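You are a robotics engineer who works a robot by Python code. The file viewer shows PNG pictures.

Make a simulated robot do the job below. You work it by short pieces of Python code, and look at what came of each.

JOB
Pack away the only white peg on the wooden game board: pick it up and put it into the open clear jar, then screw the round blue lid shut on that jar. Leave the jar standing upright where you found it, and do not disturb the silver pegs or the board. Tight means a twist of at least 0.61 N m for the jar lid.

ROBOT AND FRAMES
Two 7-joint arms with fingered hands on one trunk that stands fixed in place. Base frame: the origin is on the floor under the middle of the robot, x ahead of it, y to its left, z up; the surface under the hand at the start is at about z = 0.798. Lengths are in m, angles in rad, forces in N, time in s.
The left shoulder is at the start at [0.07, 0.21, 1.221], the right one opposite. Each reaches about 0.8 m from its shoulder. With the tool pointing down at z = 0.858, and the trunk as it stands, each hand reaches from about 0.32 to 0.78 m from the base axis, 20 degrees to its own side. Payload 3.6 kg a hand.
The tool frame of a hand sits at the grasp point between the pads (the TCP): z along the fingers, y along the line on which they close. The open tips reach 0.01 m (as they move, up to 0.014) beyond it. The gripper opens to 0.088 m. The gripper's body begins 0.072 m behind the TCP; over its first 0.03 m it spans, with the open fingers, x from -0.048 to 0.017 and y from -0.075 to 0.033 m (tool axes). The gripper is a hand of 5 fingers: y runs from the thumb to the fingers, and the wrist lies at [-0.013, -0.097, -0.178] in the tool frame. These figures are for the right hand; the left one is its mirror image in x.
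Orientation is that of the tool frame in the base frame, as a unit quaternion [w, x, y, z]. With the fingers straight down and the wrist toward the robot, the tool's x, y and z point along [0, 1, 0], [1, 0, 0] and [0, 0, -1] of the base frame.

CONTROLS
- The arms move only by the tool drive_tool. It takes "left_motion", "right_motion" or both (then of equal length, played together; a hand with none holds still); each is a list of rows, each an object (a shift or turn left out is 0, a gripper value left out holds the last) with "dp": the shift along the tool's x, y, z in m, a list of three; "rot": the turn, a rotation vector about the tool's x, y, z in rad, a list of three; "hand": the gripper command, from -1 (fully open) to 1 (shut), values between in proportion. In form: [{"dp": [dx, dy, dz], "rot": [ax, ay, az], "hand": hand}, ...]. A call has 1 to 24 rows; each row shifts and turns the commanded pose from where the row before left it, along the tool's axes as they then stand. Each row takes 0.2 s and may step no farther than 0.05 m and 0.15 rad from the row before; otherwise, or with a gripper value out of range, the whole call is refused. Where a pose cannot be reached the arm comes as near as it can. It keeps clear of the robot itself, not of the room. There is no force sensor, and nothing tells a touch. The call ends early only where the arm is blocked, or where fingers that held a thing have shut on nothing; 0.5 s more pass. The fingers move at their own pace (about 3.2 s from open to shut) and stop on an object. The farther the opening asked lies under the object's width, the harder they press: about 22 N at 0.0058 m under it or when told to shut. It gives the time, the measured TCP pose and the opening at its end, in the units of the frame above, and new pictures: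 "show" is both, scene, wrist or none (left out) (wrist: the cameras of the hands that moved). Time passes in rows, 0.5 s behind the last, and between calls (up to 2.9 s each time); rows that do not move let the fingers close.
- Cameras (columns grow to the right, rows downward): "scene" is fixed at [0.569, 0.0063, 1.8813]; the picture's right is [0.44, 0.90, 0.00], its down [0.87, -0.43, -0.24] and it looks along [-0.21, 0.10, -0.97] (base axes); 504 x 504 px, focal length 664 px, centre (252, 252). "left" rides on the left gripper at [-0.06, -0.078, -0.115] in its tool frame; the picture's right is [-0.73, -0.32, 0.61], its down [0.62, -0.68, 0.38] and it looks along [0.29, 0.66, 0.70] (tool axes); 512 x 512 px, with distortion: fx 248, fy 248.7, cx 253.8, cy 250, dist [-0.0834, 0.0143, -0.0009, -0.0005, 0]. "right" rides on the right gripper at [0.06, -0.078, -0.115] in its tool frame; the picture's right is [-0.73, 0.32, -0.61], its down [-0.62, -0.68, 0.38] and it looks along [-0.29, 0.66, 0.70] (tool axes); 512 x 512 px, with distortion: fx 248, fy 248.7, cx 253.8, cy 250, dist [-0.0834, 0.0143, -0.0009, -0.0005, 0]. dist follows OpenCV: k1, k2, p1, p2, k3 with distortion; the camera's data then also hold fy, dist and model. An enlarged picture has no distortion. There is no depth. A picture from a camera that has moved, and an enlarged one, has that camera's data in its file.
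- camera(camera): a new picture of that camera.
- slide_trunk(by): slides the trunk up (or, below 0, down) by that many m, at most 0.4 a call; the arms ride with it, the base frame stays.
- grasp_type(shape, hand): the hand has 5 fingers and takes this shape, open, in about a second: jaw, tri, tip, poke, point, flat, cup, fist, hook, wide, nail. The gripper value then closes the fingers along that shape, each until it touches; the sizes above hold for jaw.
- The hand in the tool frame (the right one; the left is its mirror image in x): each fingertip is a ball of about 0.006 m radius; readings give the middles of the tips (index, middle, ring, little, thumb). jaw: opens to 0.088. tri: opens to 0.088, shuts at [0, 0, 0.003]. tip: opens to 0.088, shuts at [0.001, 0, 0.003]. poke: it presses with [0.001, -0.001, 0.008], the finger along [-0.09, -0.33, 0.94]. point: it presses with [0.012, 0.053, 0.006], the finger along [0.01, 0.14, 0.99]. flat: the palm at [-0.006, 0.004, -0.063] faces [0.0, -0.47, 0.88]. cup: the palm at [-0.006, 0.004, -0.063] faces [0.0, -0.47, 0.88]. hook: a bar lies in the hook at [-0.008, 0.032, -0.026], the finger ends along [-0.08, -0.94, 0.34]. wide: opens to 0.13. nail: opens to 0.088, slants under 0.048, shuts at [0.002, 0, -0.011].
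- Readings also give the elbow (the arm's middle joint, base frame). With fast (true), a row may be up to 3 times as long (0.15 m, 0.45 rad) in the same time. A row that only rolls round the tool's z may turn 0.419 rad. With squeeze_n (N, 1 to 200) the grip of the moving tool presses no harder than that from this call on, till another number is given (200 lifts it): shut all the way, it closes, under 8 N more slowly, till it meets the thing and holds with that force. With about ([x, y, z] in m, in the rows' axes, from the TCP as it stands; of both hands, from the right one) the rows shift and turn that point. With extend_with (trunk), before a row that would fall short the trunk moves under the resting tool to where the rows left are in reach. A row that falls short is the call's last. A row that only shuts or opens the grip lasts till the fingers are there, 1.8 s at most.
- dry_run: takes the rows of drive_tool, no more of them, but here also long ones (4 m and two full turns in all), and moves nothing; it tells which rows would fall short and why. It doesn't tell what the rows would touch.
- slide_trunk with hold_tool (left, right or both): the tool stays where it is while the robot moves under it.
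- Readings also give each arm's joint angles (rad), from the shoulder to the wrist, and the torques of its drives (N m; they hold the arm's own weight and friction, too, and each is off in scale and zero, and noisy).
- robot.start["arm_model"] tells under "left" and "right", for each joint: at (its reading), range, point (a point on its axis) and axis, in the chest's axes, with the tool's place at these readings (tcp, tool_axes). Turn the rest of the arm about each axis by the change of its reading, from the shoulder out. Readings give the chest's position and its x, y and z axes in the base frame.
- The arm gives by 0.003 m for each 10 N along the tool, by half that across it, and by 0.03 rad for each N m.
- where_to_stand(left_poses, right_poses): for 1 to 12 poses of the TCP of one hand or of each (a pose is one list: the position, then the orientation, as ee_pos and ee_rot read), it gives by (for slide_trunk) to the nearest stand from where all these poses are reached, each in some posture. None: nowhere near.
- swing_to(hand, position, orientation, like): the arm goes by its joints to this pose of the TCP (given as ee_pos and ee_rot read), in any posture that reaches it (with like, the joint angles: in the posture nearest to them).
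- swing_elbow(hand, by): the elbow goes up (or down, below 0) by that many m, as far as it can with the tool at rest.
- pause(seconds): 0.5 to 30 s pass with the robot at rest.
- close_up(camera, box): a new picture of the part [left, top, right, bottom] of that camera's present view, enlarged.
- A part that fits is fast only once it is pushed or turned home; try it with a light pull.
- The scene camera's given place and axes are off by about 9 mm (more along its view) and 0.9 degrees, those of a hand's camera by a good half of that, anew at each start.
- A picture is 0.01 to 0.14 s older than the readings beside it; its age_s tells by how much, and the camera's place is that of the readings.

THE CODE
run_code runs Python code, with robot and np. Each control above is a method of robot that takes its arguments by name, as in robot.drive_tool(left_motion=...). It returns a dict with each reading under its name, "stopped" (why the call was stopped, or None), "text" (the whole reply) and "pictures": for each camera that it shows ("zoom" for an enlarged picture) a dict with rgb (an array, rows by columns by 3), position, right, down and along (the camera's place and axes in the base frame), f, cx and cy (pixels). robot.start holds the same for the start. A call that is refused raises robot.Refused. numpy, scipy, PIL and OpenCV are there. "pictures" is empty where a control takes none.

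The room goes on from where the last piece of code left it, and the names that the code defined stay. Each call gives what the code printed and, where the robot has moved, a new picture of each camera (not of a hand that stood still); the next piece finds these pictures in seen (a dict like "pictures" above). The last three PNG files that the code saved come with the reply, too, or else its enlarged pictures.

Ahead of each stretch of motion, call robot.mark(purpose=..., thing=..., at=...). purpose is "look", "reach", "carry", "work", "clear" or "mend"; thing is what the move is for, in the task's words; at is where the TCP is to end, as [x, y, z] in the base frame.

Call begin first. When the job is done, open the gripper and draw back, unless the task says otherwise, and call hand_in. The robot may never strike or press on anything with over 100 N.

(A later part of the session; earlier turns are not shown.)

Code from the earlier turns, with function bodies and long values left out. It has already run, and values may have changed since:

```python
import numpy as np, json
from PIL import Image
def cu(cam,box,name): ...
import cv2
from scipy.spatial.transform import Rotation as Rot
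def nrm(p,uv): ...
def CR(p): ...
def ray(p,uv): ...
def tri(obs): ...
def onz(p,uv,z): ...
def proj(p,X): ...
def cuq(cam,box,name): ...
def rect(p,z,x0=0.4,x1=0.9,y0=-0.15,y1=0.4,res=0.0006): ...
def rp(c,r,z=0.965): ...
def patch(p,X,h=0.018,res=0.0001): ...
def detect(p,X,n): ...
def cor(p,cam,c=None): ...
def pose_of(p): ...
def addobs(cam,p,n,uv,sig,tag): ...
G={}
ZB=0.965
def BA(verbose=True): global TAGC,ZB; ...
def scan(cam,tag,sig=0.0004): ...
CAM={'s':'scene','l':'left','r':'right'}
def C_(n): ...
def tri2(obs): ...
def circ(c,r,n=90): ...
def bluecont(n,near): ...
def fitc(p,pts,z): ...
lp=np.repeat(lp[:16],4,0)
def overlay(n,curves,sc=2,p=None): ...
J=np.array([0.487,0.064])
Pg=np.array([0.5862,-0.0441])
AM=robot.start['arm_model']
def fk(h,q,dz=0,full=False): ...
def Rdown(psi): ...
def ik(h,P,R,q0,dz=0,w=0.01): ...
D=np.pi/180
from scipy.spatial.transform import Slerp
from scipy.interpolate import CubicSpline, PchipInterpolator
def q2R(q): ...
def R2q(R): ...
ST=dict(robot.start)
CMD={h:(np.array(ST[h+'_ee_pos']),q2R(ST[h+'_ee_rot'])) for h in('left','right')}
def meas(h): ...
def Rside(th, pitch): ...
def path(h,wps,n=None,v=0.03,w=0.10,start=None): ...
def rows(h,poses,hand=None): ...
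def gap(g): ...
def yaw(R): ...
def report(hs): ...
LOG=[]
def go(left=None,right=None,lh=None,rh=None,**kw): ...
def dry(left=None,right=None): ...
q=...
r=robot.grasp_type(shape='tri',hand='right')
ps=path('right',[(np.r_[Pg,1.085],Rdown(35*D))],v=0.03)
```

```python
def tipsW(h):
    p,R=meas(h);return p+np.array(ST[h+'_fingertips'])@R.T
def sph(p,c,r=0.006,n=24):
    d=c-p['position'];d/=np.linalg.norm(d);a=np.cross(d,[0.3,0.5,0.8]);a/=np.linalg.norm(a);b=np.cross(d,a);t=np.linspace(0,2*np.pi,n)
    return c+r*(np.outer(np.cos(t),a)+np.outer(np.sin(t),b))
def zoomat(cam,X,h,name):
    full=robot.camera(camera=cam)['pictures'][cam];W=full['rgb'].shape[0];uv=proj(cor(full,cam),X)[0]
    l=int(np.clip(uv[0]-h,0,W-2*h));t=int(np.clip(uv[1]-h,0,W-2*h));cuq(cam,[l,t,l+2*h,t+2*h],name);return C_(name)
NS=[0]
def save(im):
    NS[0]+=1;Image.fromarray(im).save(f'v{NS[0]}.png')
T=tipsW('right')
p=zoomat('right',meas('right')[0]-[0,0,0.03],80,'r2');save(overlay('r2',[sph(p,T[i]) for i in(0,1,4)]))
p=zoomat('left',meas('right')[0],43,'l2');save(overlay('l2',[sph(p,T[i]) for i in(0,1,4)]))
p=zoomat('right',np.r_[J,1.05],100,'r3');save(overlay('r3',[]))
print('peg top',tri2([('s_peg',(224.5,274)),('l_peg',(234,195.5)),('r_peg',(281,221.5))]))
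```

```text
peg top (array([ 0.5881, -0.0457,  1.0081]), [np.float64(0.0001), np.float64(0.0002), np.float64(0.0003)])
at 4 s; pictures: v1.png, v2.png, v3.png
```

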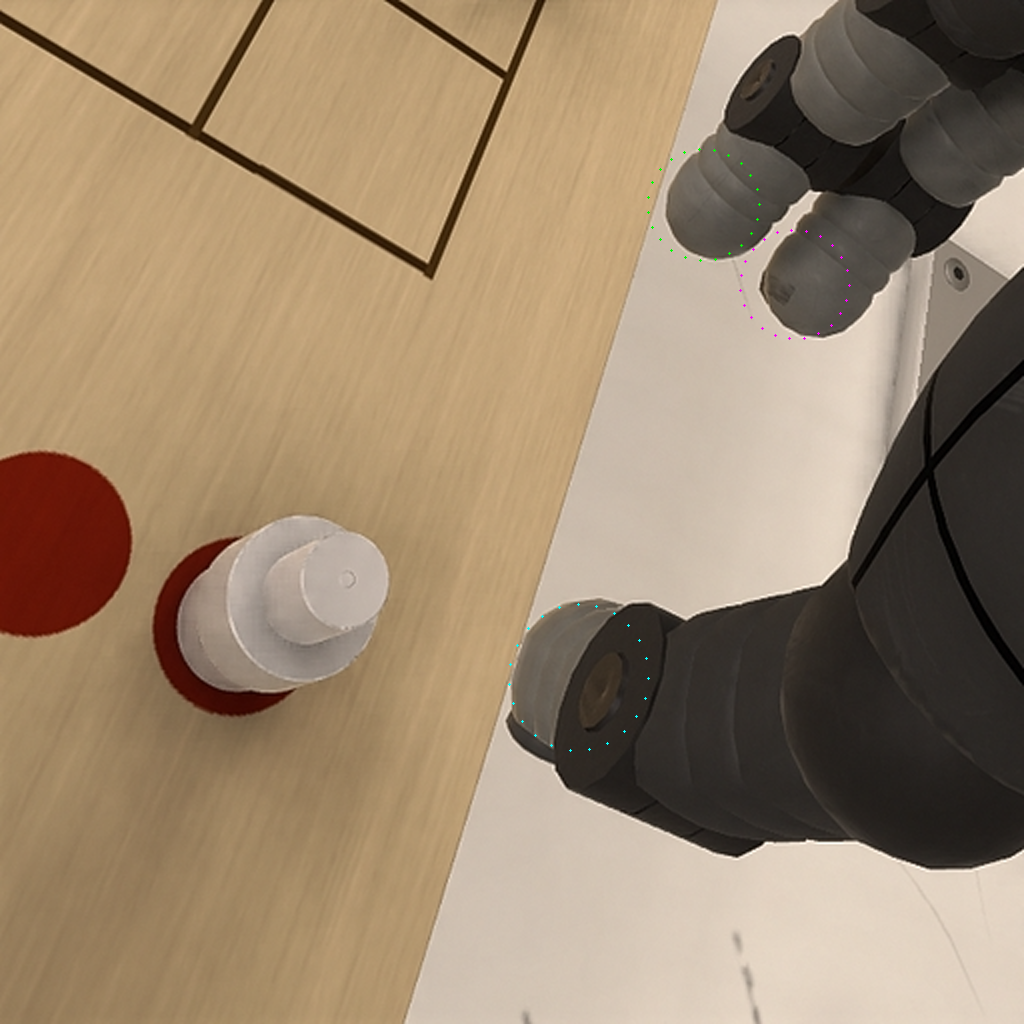

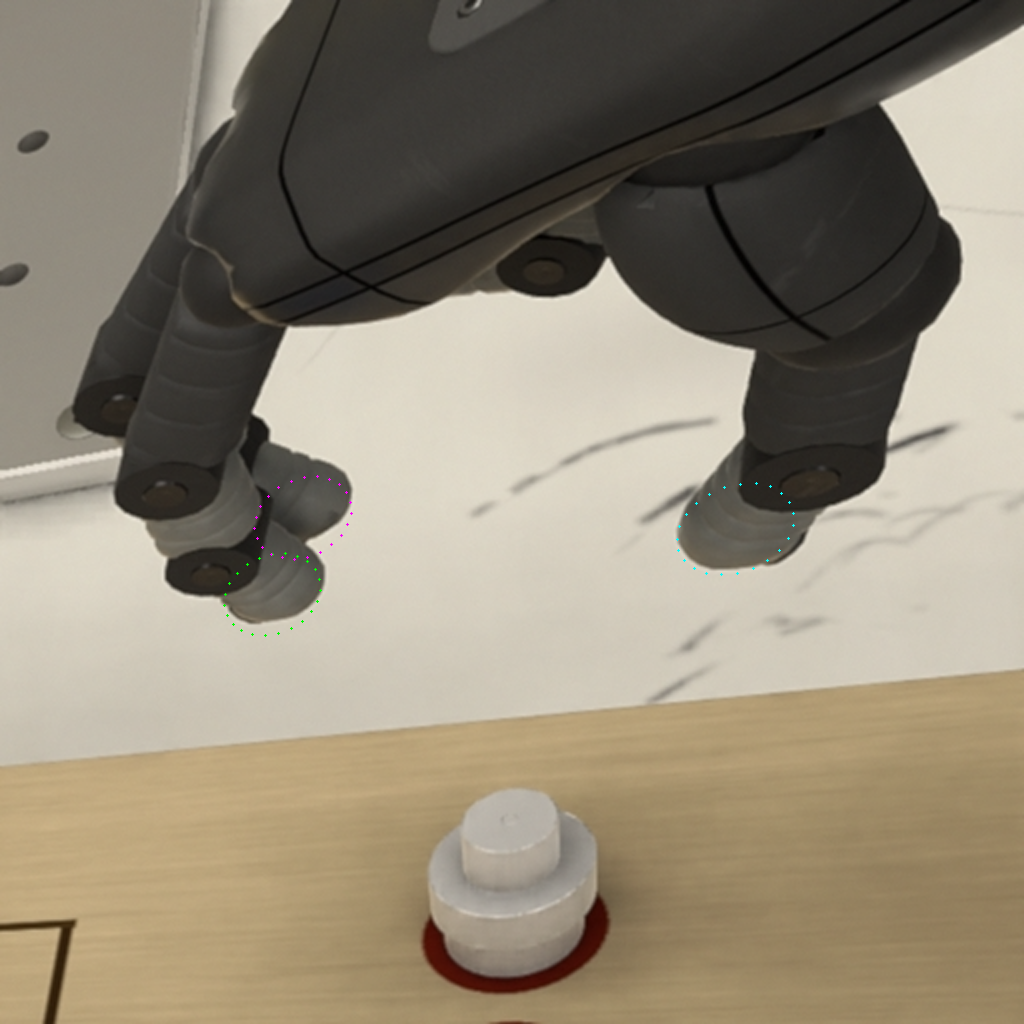

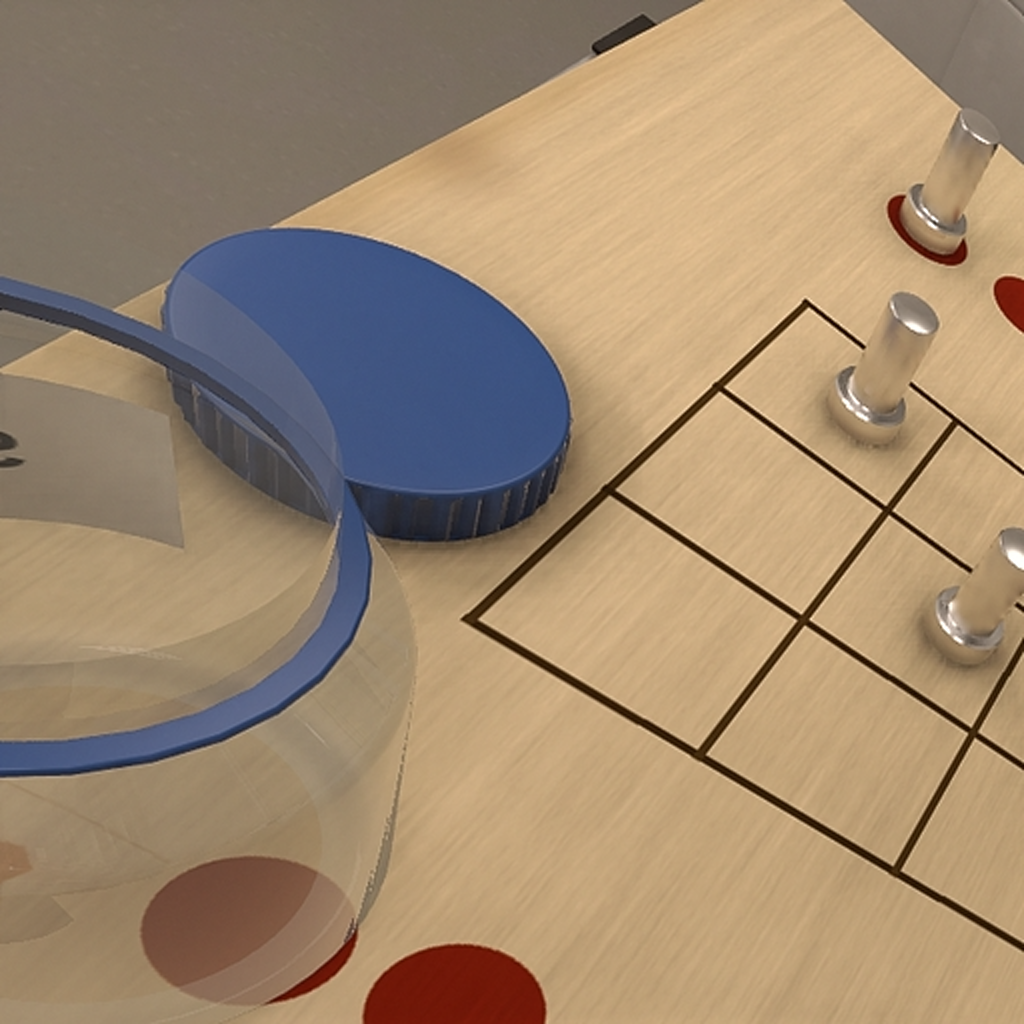

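```python
G['peg']=np.array([0.5881,-0.0457,1.0081])
for n,uv,tag,sg in [('s_peg',(224.8,274.2),'t0',0.0003),('l_peg',(234,195),'t0',0.0006),('r_peg',(281.2,221.5),'t0',0.0006),('r2',(173.8,289.5),'t1',0.001)]: addobs(CAM[n[0]],n,'peg',uv,sg,tag)
BA();print(G)
Pg=G['peg'][:2]
off=meas('right')[0]-CMD['right'][0]
go(right=path('right',[(np.r_[Pg-0.5*off[:2],G['peg'][2]-0.0015],Rdown(35*D))],v=0.018),rh=gap(0.03))
scan('right','t2',0.0008);BA()
T=tipsW('right')
p=zoomat('right',meas('right')[0],60,'r2');save(overlay('r2',[sph(p,T[i]) for i in(0,1,4)]))
p=zoomat('left',meas('right')[0],43,'l2');save(overlay('l2',[sph(p,T[i]) for i in(0,1,4)]))
print(G)
```

```text
ZB 0.9723939956248155 sd z,xy 0.003376617715285243 [0.0016 0.0015] rms 0.16785254242183098 n 80
{'scene': array([ 0.0026, -0.0037, -0.0062,  0.0103,  0.0026, -0.0027]), 'left': array([ 0.0004, -0.0035,  0.0039,  0.    , -0.0008,  0.0007]), 'right': array([ 0.0007,  0.0013,  0.0021, -0.0043, -0.0027, -0.0026])}
g00 [0.5474 0.0992 0.9724]
{'peg': array([ 0.5882, -0.0458,  1.0083])}
t 6.1 stopped None chest z 1.2199
right [ 0.587  -0.0465  1.0057] yaw 34.72 err [-0.0007 -0.0013 -0.0011] [-0.0001 -0.0045 -0.0049] gap 0.0282
  q [1.838, 0.499, -2.058, 1.63, 1.368, -0.649, 0.696] tau [13.78, -0.41, 5.33, -1.38, -0.27, 0.51, 0.03] elbow [0.3468, -0.3365, 1.2812]
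  tips [[0.0072, 0.0212, 0.0031], [-0.0068, 0.0211, 0.0041], [-0.0206, -0.0059, -0.0466], [-0.0313, -0.0067, -0.0512], [0.0001, -0.0219, 0.0035]]
right t2 ['g00', 'g01', 'g02', 'g03', 'g10', 'g11', 'g12', 'g13', 'g20', 'g21', 'g22', 'g23', 'g30', 'g31', 'c4', 'c3', 'c2', 'd2', 'd4', 'd5']
ZB 0.9711429580230333 sd z,xy 0.0031029426806051586 [0.0014 0.0014] rms 0.16743768280524376 n 100
{'scene': array([ 0.0017, -0.0041, -0.0075,  0.011 ,  0.004 , -0.0032]), 'left': array([-0.0002, -0.0026,  0.0033, -0.0006, -0.0011,  0.0011]), 'right': array([ 0.0003,  0.002 ,  0.0019, -0.0041, -0.0032, -0.0018])}
g00 [0.5469 0.1002 0.9711]
{'peg': array([ 0.5878, -0.0453,  1.0072])}
at 6 s; pictures: scene, right, scan_right.png, v4.png, v5.png
```

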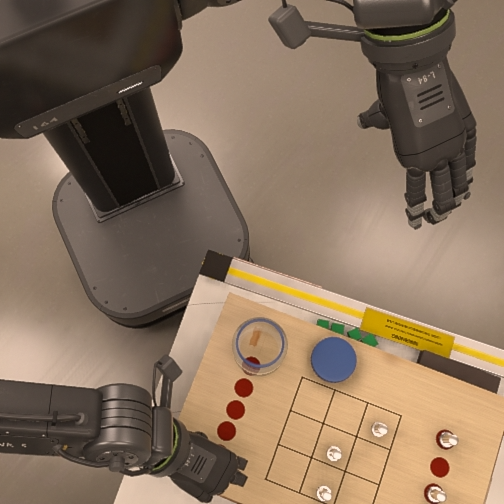

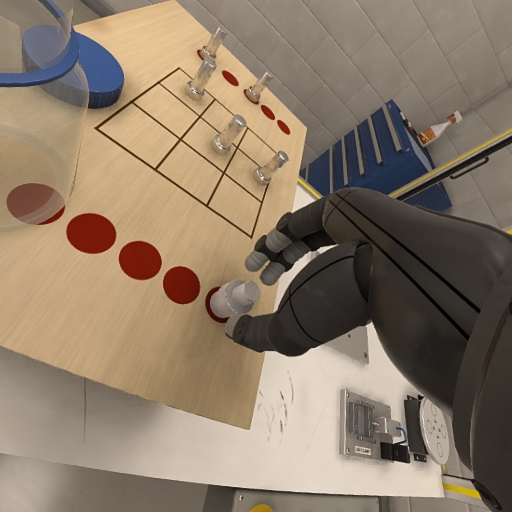

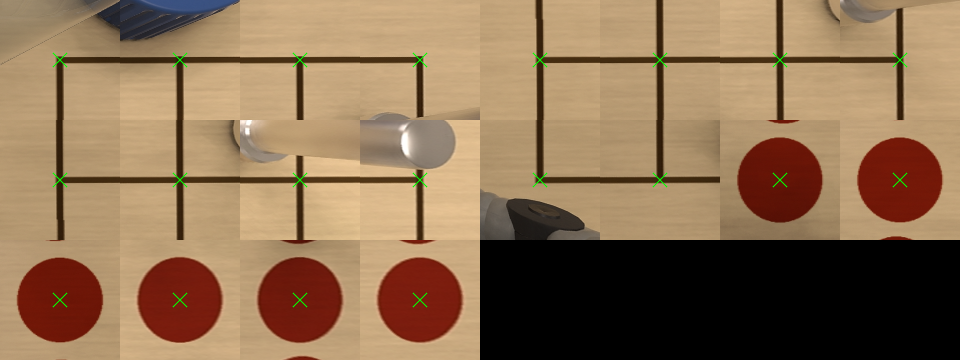

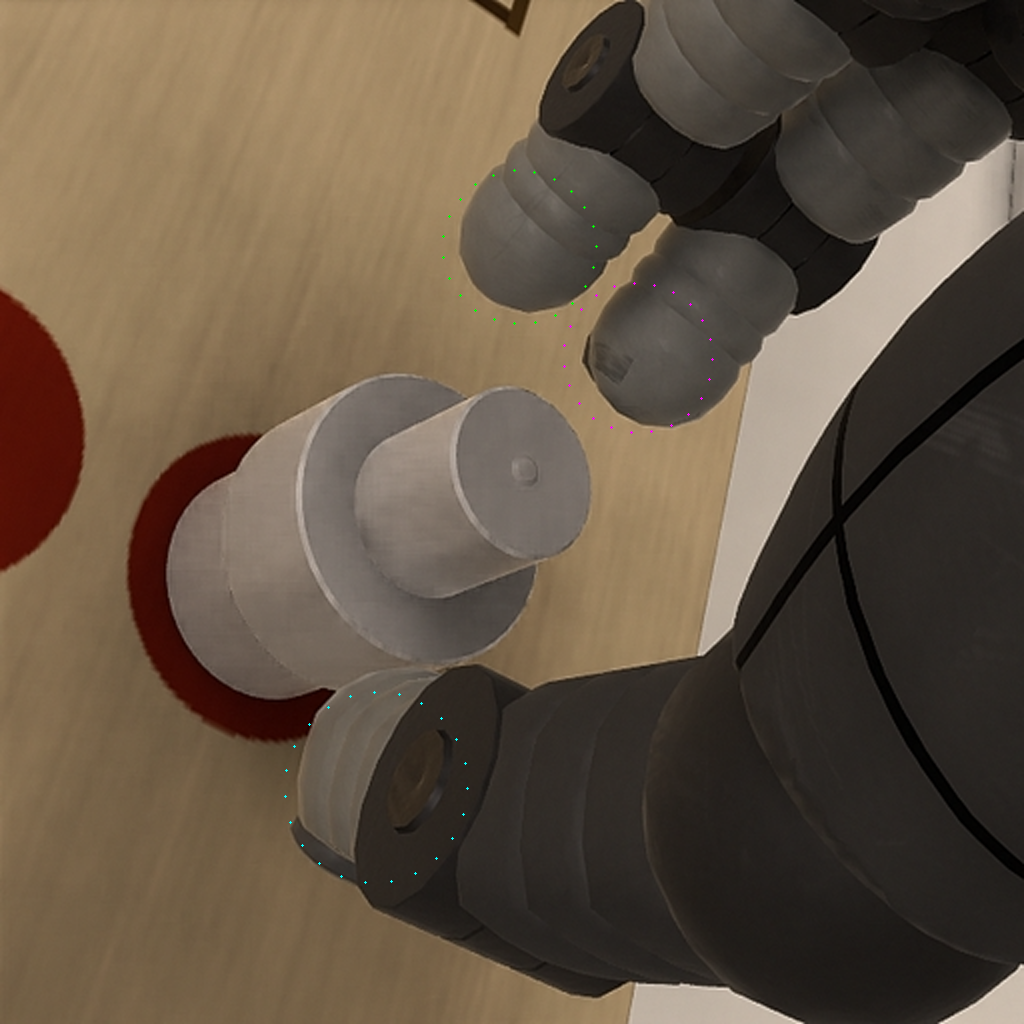

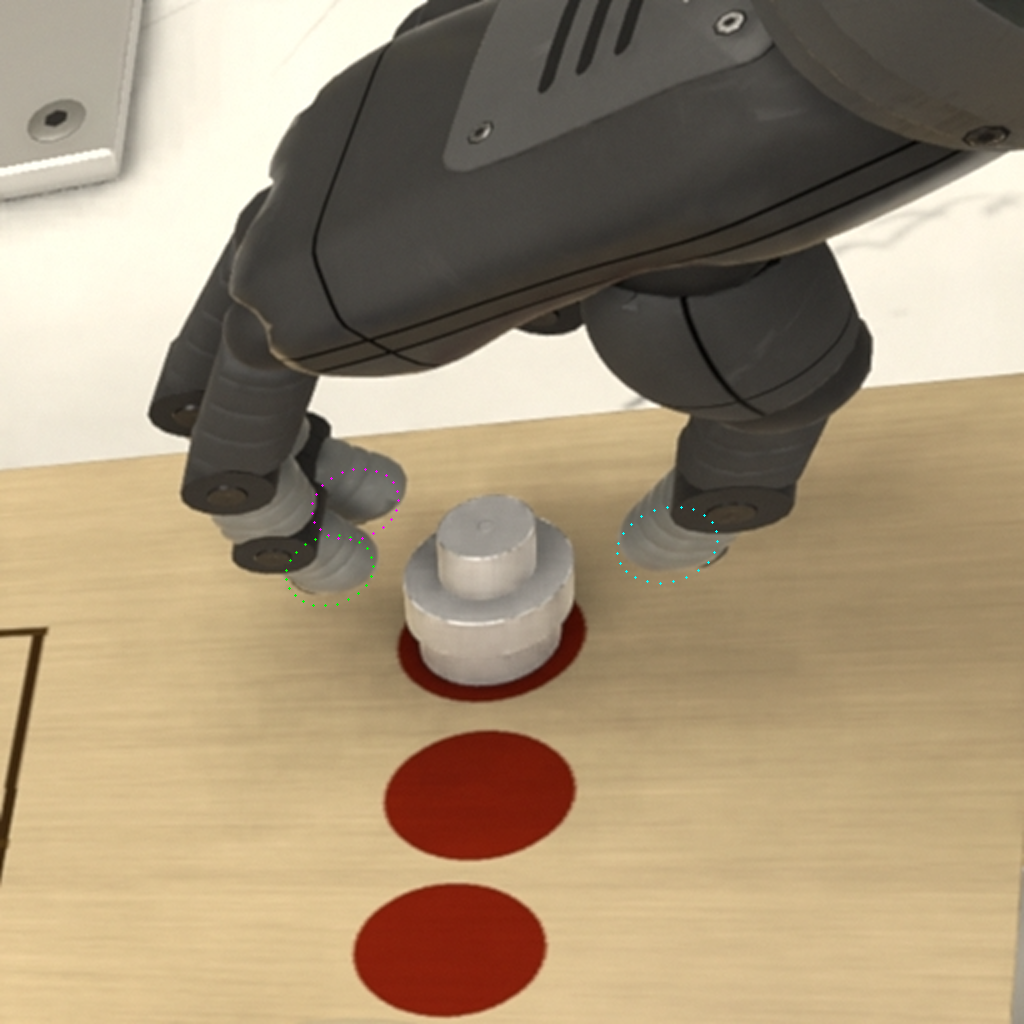

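```python
addobs('right','r2','peg',(262.5,235.5),0.0012,'t2')
P,R=CMD['right'];P=P+[0.0006,0.0008,-0.0015]
go(right=[(P,R),(P,R)],rh=[gap(0.022),1.0],squeeze_n=10)
T=tipsW('right')
p=zoomat('right',meas('right')[0],60,'r2');a=overlay('r2',[],1)
p=zoomat('left',meas('right')[0],43,'l2');save(np.hstack([a,overlay('l2',[],1)]))
BA()
def fitring():
    best=[]
    for z in np.arange(ZB+0.076,ZB+0.088,0.0005):
        a=fitc(C_('s_jar'),bluecont('s_jar',(253,230))[0],z);b=fitc(C_('l_jar'),bluecont('l_jar',(245,220))[0],z);best.append((np.linalg.norm(a-b),z,(a+b)/2))
    return min(best,key=lambda t:t[0])
def fitlid():
    best=[]
    for z in np.arange(ZB+0.01,ZB+0.02,0.0005):
        a=fitc(C_('s_lid'),bluecont('s_lid',(253,254))[0],z);b=fitc(C_('l_lid'),lp,z);best.append((np.linalg.norm(a-b),z,(a+b)/2))
    return min(best,key=lambda t:t[0])
e,zr,c=fitring();J=c[:2];print(e,zr,c,fitlid())
cv=[circ([*J,zr],0.0302,180),circ([*J,zr+0.012],0.0275,180)]
save(np.hstack([overlay('r3',cv),overlay('l_jar',cv)]))
cuq('right',[0,0,240,240],'r4');save(overlay('r4',cv))
```

```text
t 8.3 stopped None chest z 1.2199
right [ 0.5882 -0.0442  1.0058] yaw 34.72 err [-0.0001  0.0002  0.0005] [-0.0001 -0.0045 -0.0049] gap 0.0058
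  q [1.833, 0.492, -2.056, 1.625, 1.363, -0.649, 0.7] tau [14.14, -0.54, 5.22, -1.76, -0.17, 0.44, 0.02] elbow [0.3467, -0.3329, 1.2819]
  tips [[0.0068, 0.0082, 0.0031], [-0.0064, 0.0077, 0.0033], [-0.0211, -0.006, -0.0503], [-0.03, -0.0068, -0.056], [0.0012, -0.0104, 0.0022]]
ZB 0.971160694156603 sd z,xy 0.003102357509905142 [0.0014 0.0014] rms 0.16866983454916223 n 101
{'scene': array([ 0.0018, -0.0039, -0.0076,  0.0112,  0.0039, -0.0032]), 'left': array([-0.0002, -0.0025,  0.0033, -0.0006, -0.0011,  0.0011]), 'right': array([ 0.0003,  0.002 ,  0.0018, -0.0042, -0.0032, -0.0018])}
g00 [0.5469 0.1002 0.9712]
0.00013413838532088827 1.0536606941566022 [0.488  0.0635 0.0303] (np.float64(0.00020804950652926862), np.float64(0.9851606941566026), array([0.5449, 0.1481, 0.0303]))
at 8 s; pictures: scene, right, v6.png, v8.png
```

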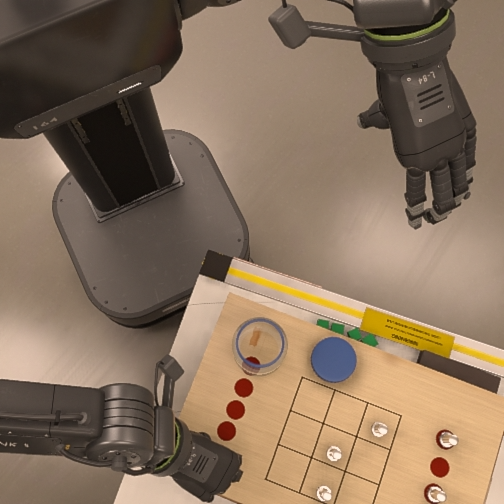

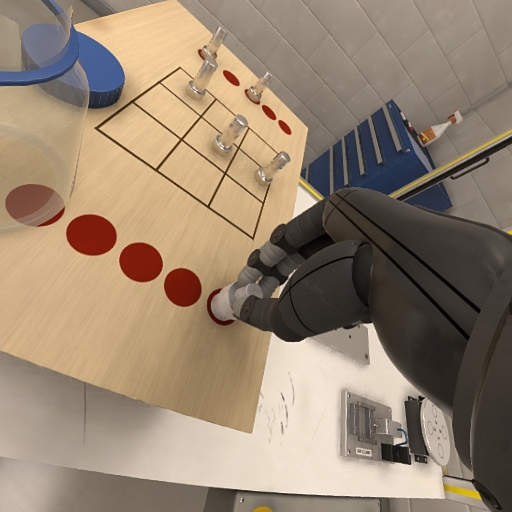

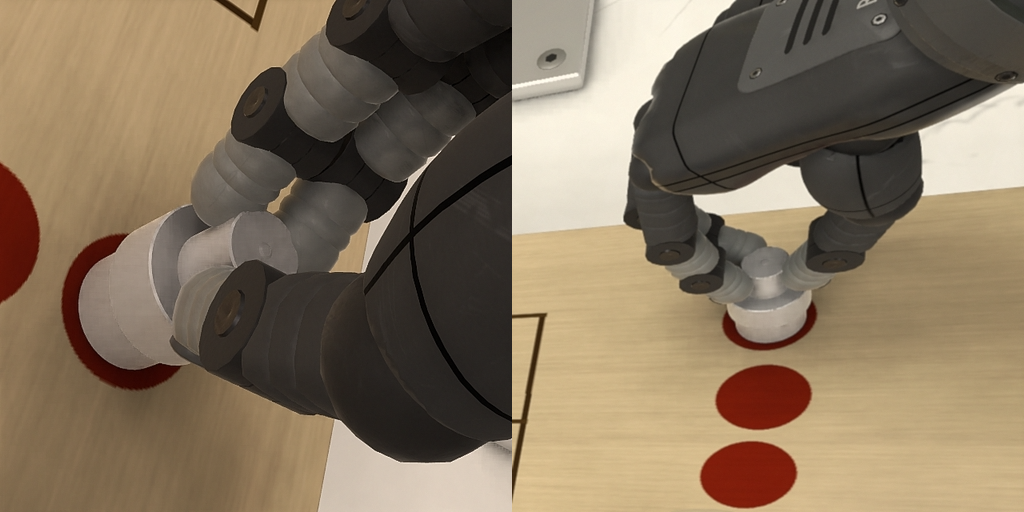

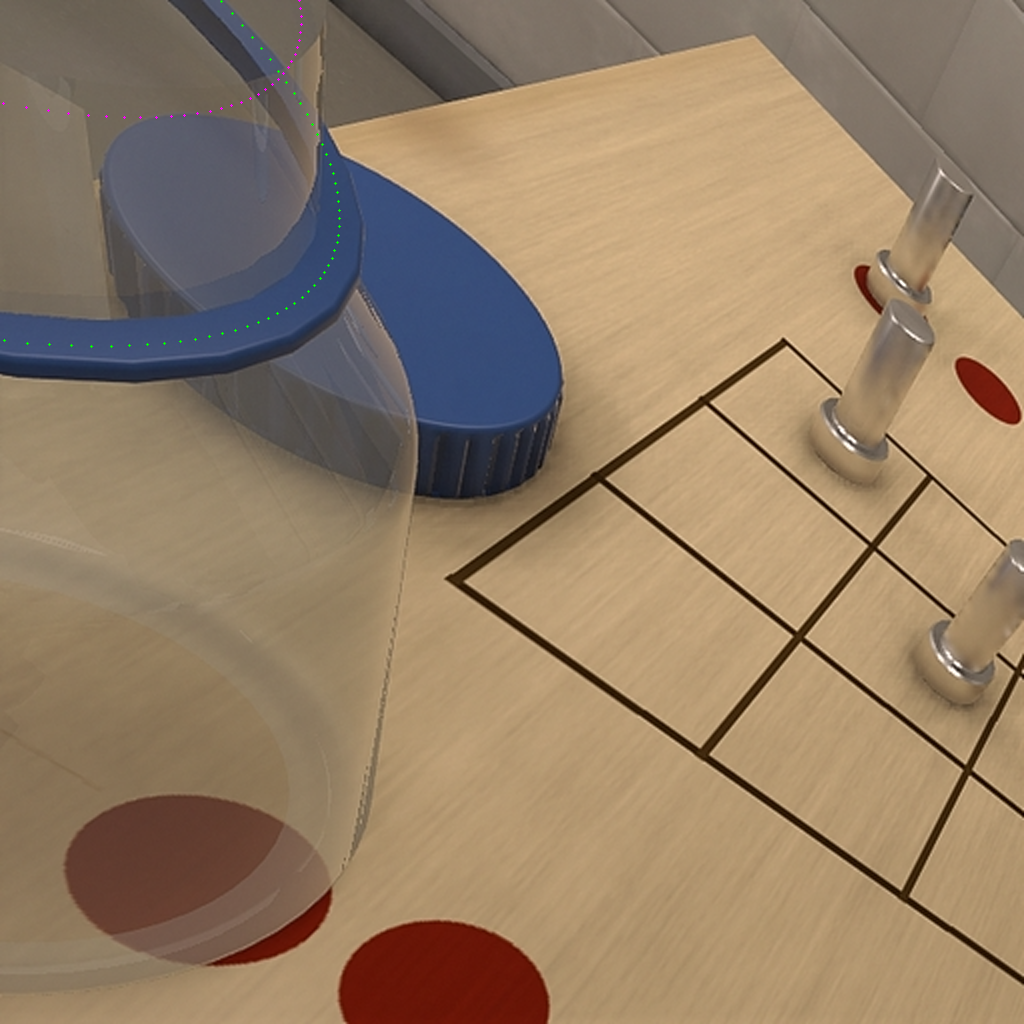

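```python
robot.mark(purpose='carry',thing='white peg',at=[0.488,0.0635,1.056])
P,R=CMD['right']
R45=Rdown(50*D)
ps=path('right',[(P+[0,0,0.03],R),(np.r_[0.7*P[:2]+0.3*J,1.115],Rdown(40*D)),(np.r_[0.25*P[:2]+0.75*J,1.13],Rdown(47*D)),(np.r_[J,1.12],R45)],v=0.022)
go(right=ps)
scan('right','t3',0.0006);BA()
e,zr,c=fitring();J=c[:2];print(e,zr,c,fitlid())
cv=[circ([*J,zr],0.0302,120),circ([*J,zr+0.012],0.0275,60)]
p=zoomat('right',np.r_[J,1.06],100,'r5');save(overlay('r5',cv))
p=zoomat('left',np.r_[J,1.08],50,'l2');save(overlay('l2',cv))
```

```text
t 11.6 stopped None chest z 1.2201
right [0.4879 0.0637 1.1182] yaw 50.12 err [-0.0001  0.0002 -0.0018] [-0.0031  0.0032  0.0021] gap 0.0042
  q [2.035, 0.36, -1.866, 1.803, 1.593, -0.812, 0.644] tau [11.92, 0.75, 4.88, -2.18, -0.16, 0.5, -0.03] elbow [0.3386, -0.288, 1.3456]
  tips [[0.0068, 0.0082, 0.0031], [-0.0064, 0.0077, 0.0033], [-0.0212, -0.0044, -0.0549], [-0.0315, -0.0053, -0.059], [0.0011, -0.01, 0.0026]]
right t3 ['g01', 'g02', 'g03', 'g20', 'g30', 'c4', 'c3']
ZB 0.970996734045974 sd z,xy 0.0030814750619967243 [0.0013 0.0012] rms 0.17214513695959816 n 108
{'scene': array([ 0.0018, -0.0032, -0.0076,  0.0122,  0.0046, -0.0024]), 'left': array([-0.0008, -0.0024,  0.0036, -0.0005, -0.0004,  0.002 ]), 'right': array([-0.0001,  0.0018,  0.002 , -0.005 , -0.0039, -0.0012])}
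g00 [0.5469 0.1007 0.971 ]
7.61190062064166e-05 1.0534967340459733 [0.488  0.064  0.0303] (np.float64(0.00019053602522307812), np.float64(0.9849967340459735), array([0.5449, 0.1487, 0.0303]))
at 12 s; pictures: scene, right, scan_right.png, v9.png, v10.png
```

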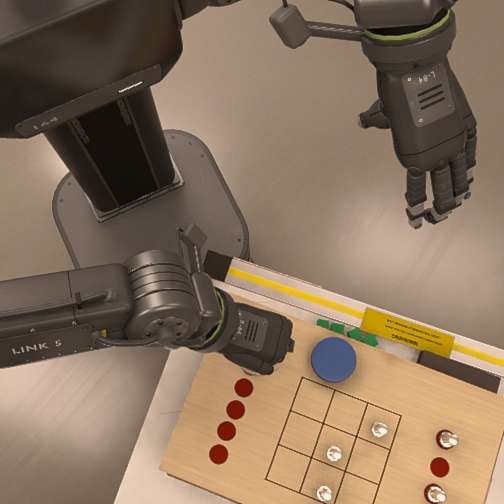

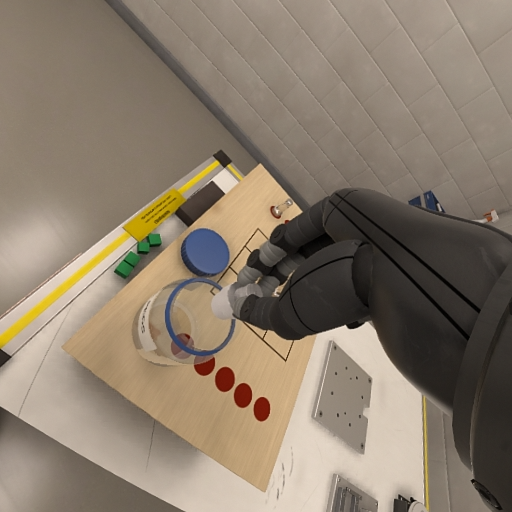

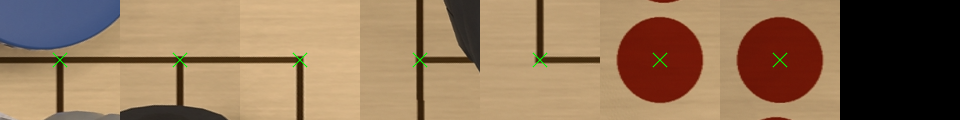

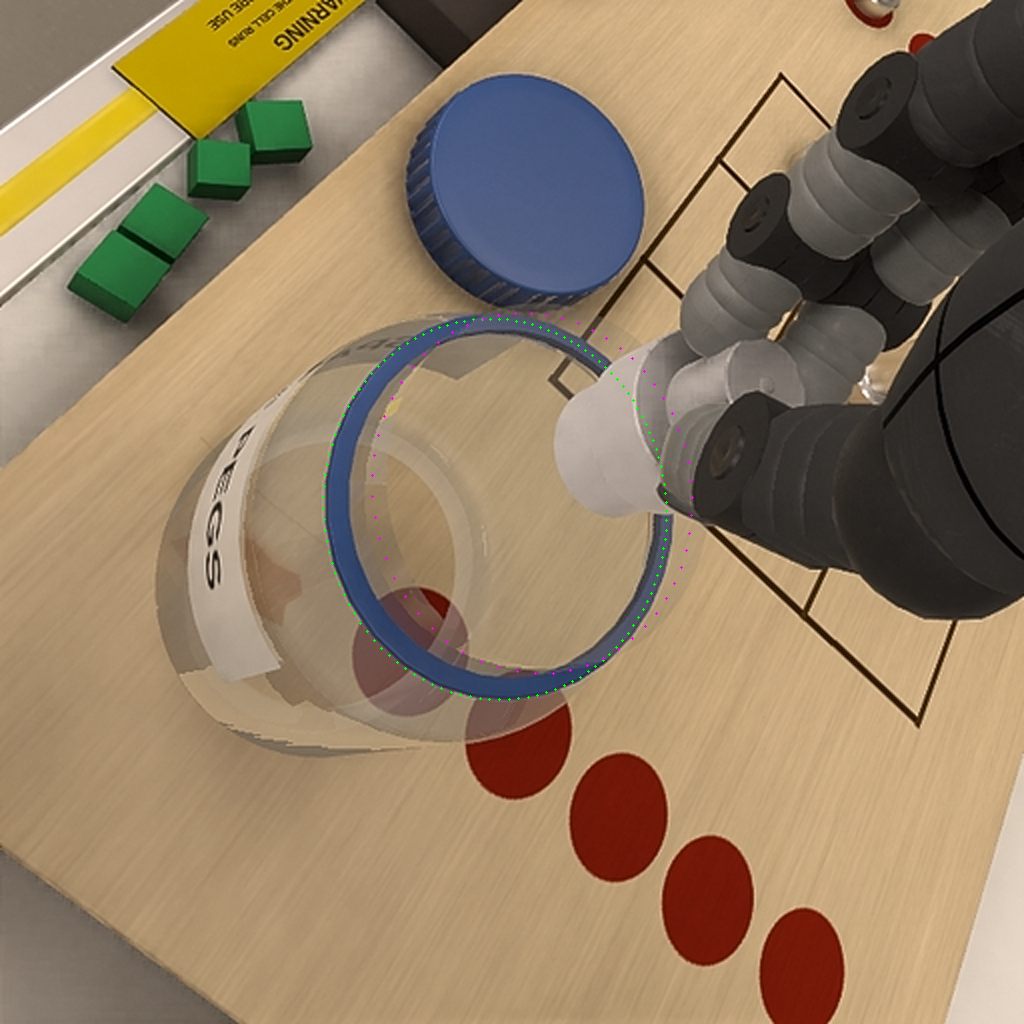

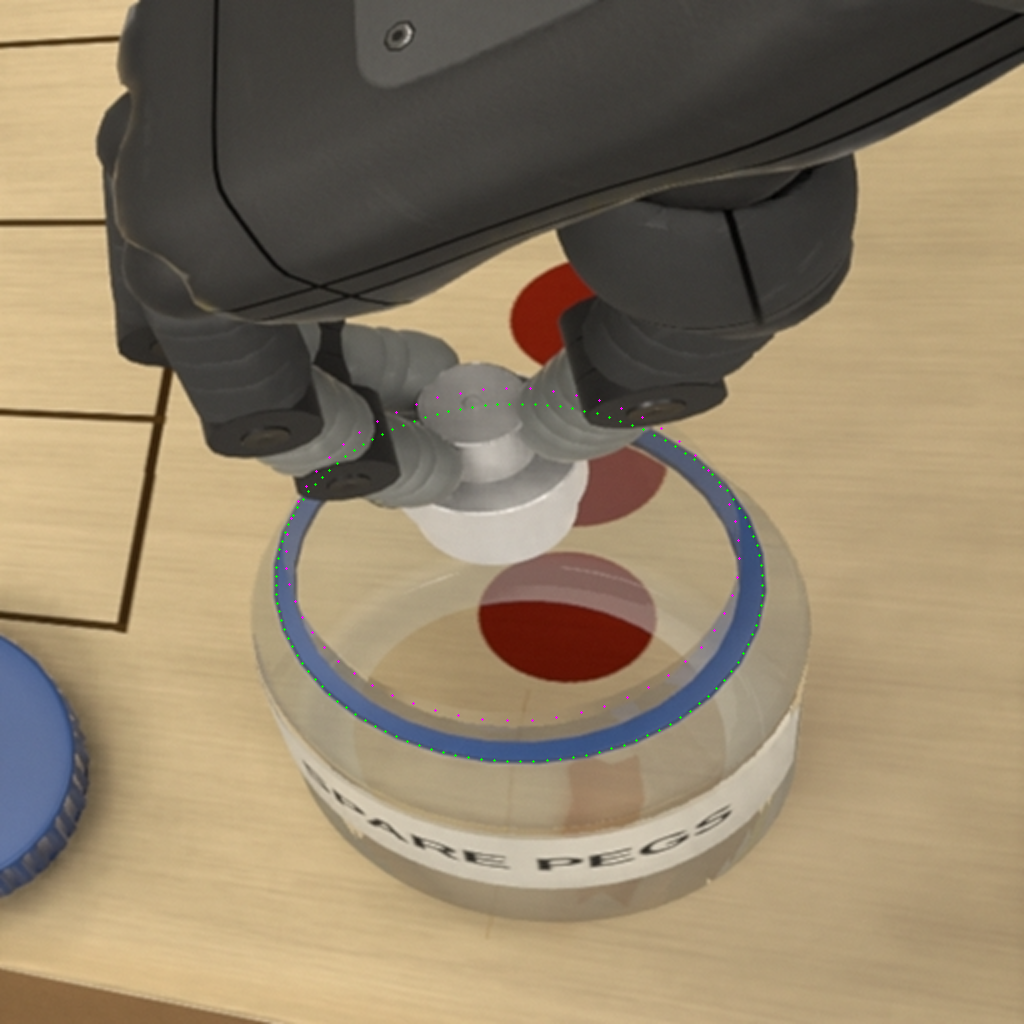

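```python
p0,R0=meas('right')
for n,a,b in [('dip',(760,215),(347,484)),('pip',(875,97),(265,436)),('thumb',(727,452),(660,410)),('pegtop',(767,384),(472,402))]:
    x,e=tri2([('r5',np.array(a)/2),('l2',np.array(b)/2)]);print(n,R0.T@(x-p0),e)
cv=[circ([*J,zr+0.017],0.028,60)]
def enh(n):
    p=dict(C_(n));f=p['rgb'].astype(float);m=np.median(f.reshape(-1,3),0);p['rgb']=np.clip((cv2.GaussianBlur(f,(0,0),0.8)-m)*3+128,0,255).astype('u1');return p
save(overlay('r5',cv,2,enh('r5')));save(overlay('r3',cv,2,enh('r3')));save(overlay('l_jar',cv,2,enh('l_jar')))
print(NS)
```

```text
dip [ 0.015   0.014  -0.0122] [np.float64(0.0005), np.float64(0.0005)]
pip [ 0.0167  0.0209 -0.0325] [np.float64(0.0002), np.float64(0.0002)]
thumb [ 0.0095 -0.0186 -0.0181] [np.float64(0.0002), np.float64(0.0002)]
pegtop [ 0.0008  0.0007 -0.0045] [np.float64(0.0001), np.float64(0.0001)]
[13]
at 12 s; pictures: v11.png, v12.png, v13.png
```

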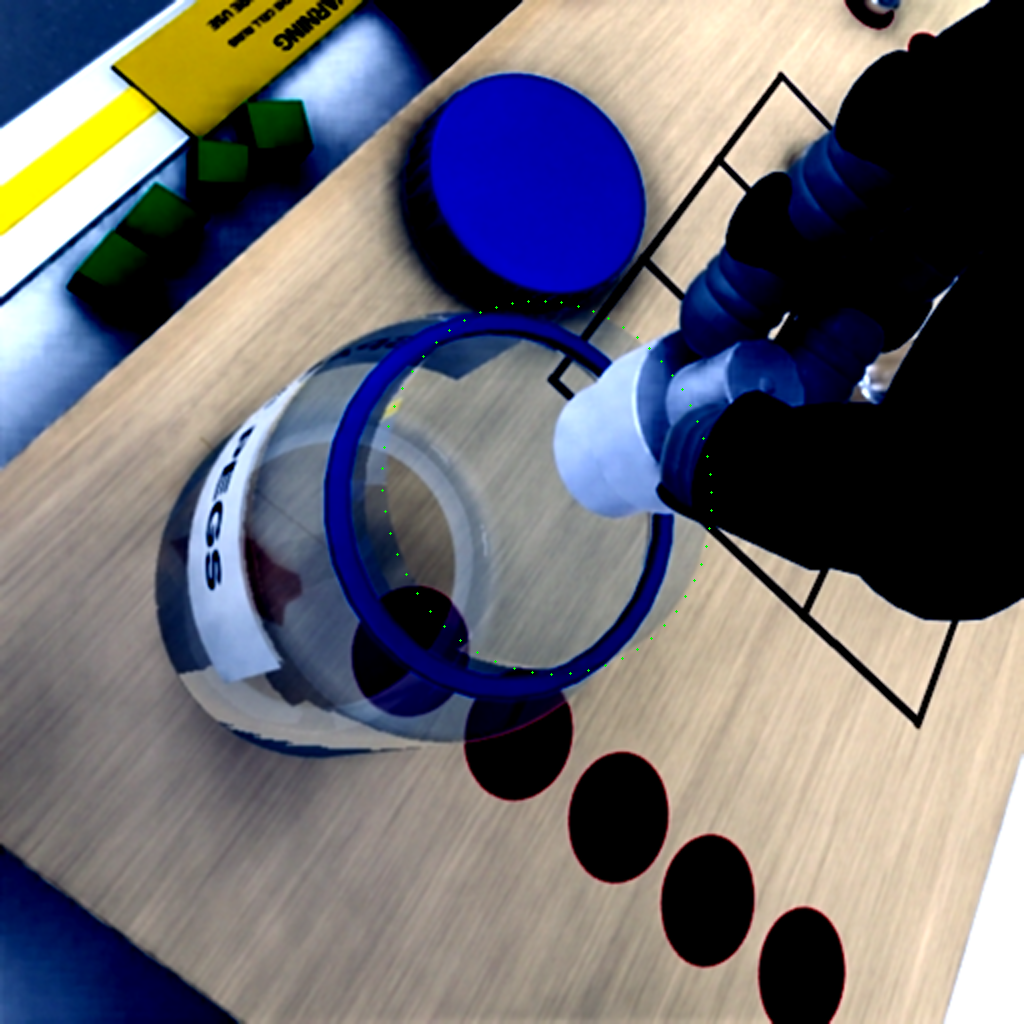

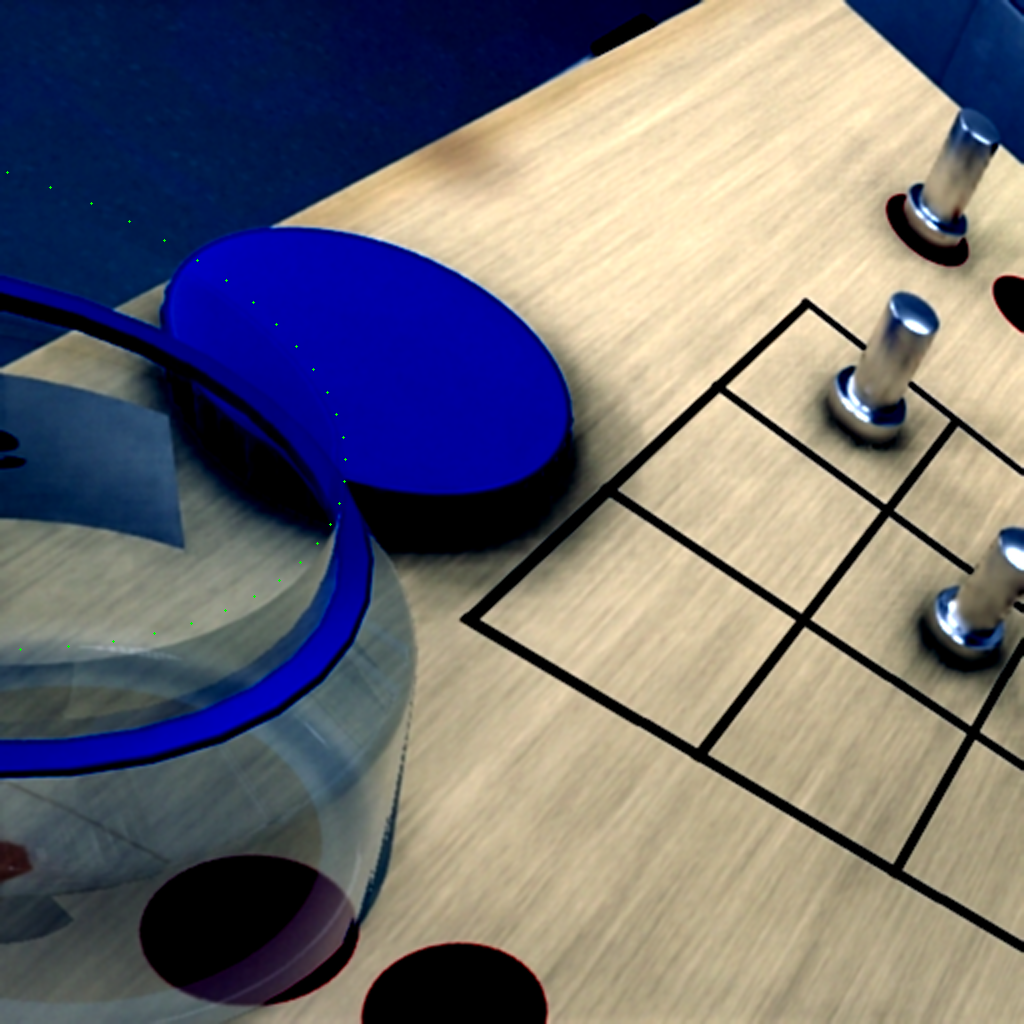

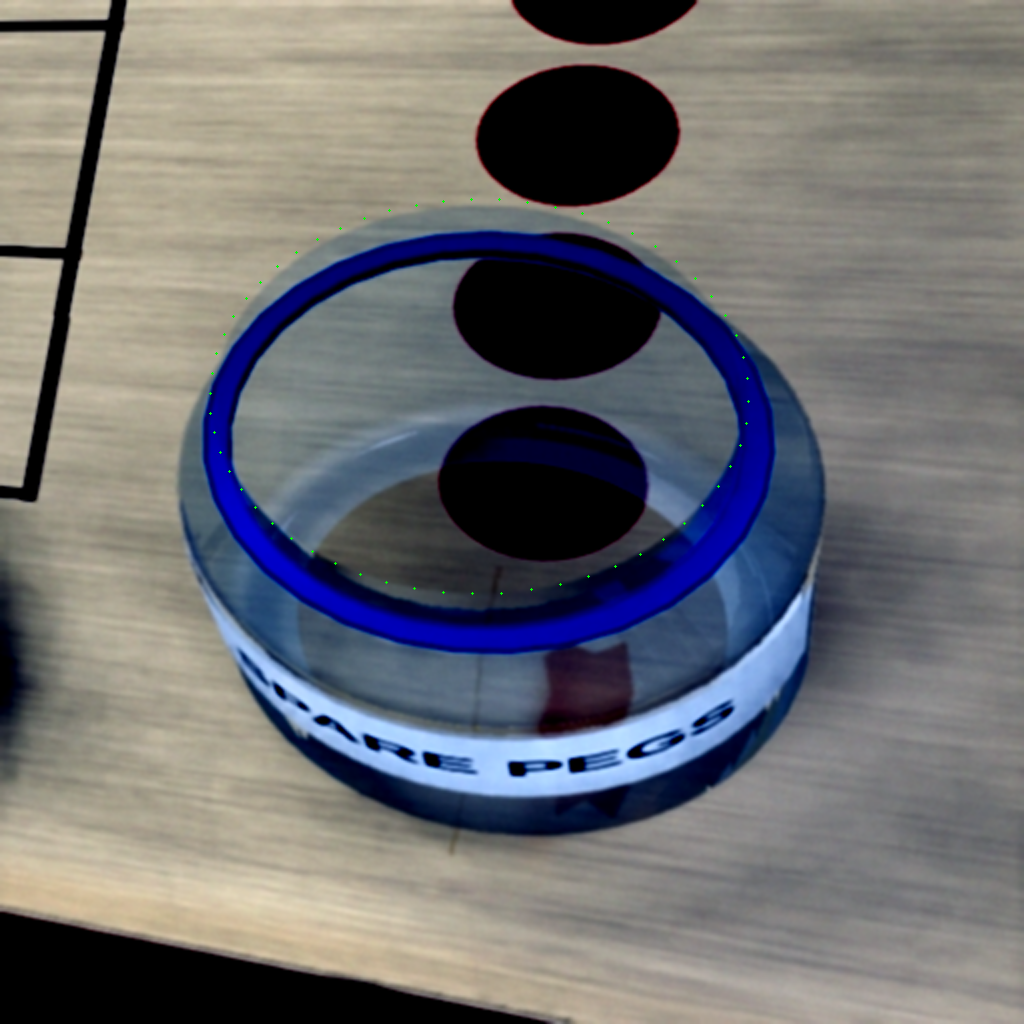

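```python
robot.mark(purpose='carry',thing='white peg',at=[float(J[0]),float(J[1]),1.069])
go(right=path('right',[(np.r_[J,1.0695],R45)],v=0.014))
go(right=[CMD['right']],rh=gap(0.018))
p=zoomat('right',np.r_[J,1.03],110,'r6');save(overlay('r6',[circ([*J,zr-0.001],0.0303,120)]))
p=zoomat('left',np.r_[J,1.04],50,'l2');save(overlay('l2',[circ([*J,zr-0.001],0.0303,120)]))
```

```text
t 13.3 stopped None chest z 1.2198
right [0.4864 0.0639 1.0681] yaw 50.12 err [-0.0016 -0.0001 -0.0014] [-0.0031  0.0032  0.0021] gap 0.0051
  q [1.974, 0.344, -1.946, 1.834, 1.449, -0.73, 0.745] tau [12.09, 0.56, 4.82, -2.19, -0.2, 0.49, -0.01] elbow [0.3478, -0.289, 1.3286]
  tips [[0.0065, 0.0068, 0.0029], [-0.0087, 0.0076, 0.0038], [-0.0212, -0.0044, -0.0549], [-0.0315, -0.0053, -0.059], [0.0, -0.0096, 0.0016]]
t 15.1 stopped None chest z 1.2198
right [0.4867 0.0641 1.0686] yaw 50.12 err [-0.0013  0.0001 -0.0009] [-0.0019  0.0007  0.0021] gap 0.0166
  q [1.974, 0.344, -1.946, 1.833, 1.449, -0.728, 0.744] tau [11.76, 0.09, 4.68, -2.07, -0.14, 0.17, 0.01] elbow [0.3478, -0.289, 1.3286]
  tips [[0.0057, 0.0097, 0.0015], [-0.0084, 0.0114, 0.0019], [-0.02, -0.0049, -0.0492], [-0.0315, -0.0071, -0.0543], [0.0017, -0.0069, -0.0001]]
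at 15 s; pictures: scene, right, v14.png, v15.png
```

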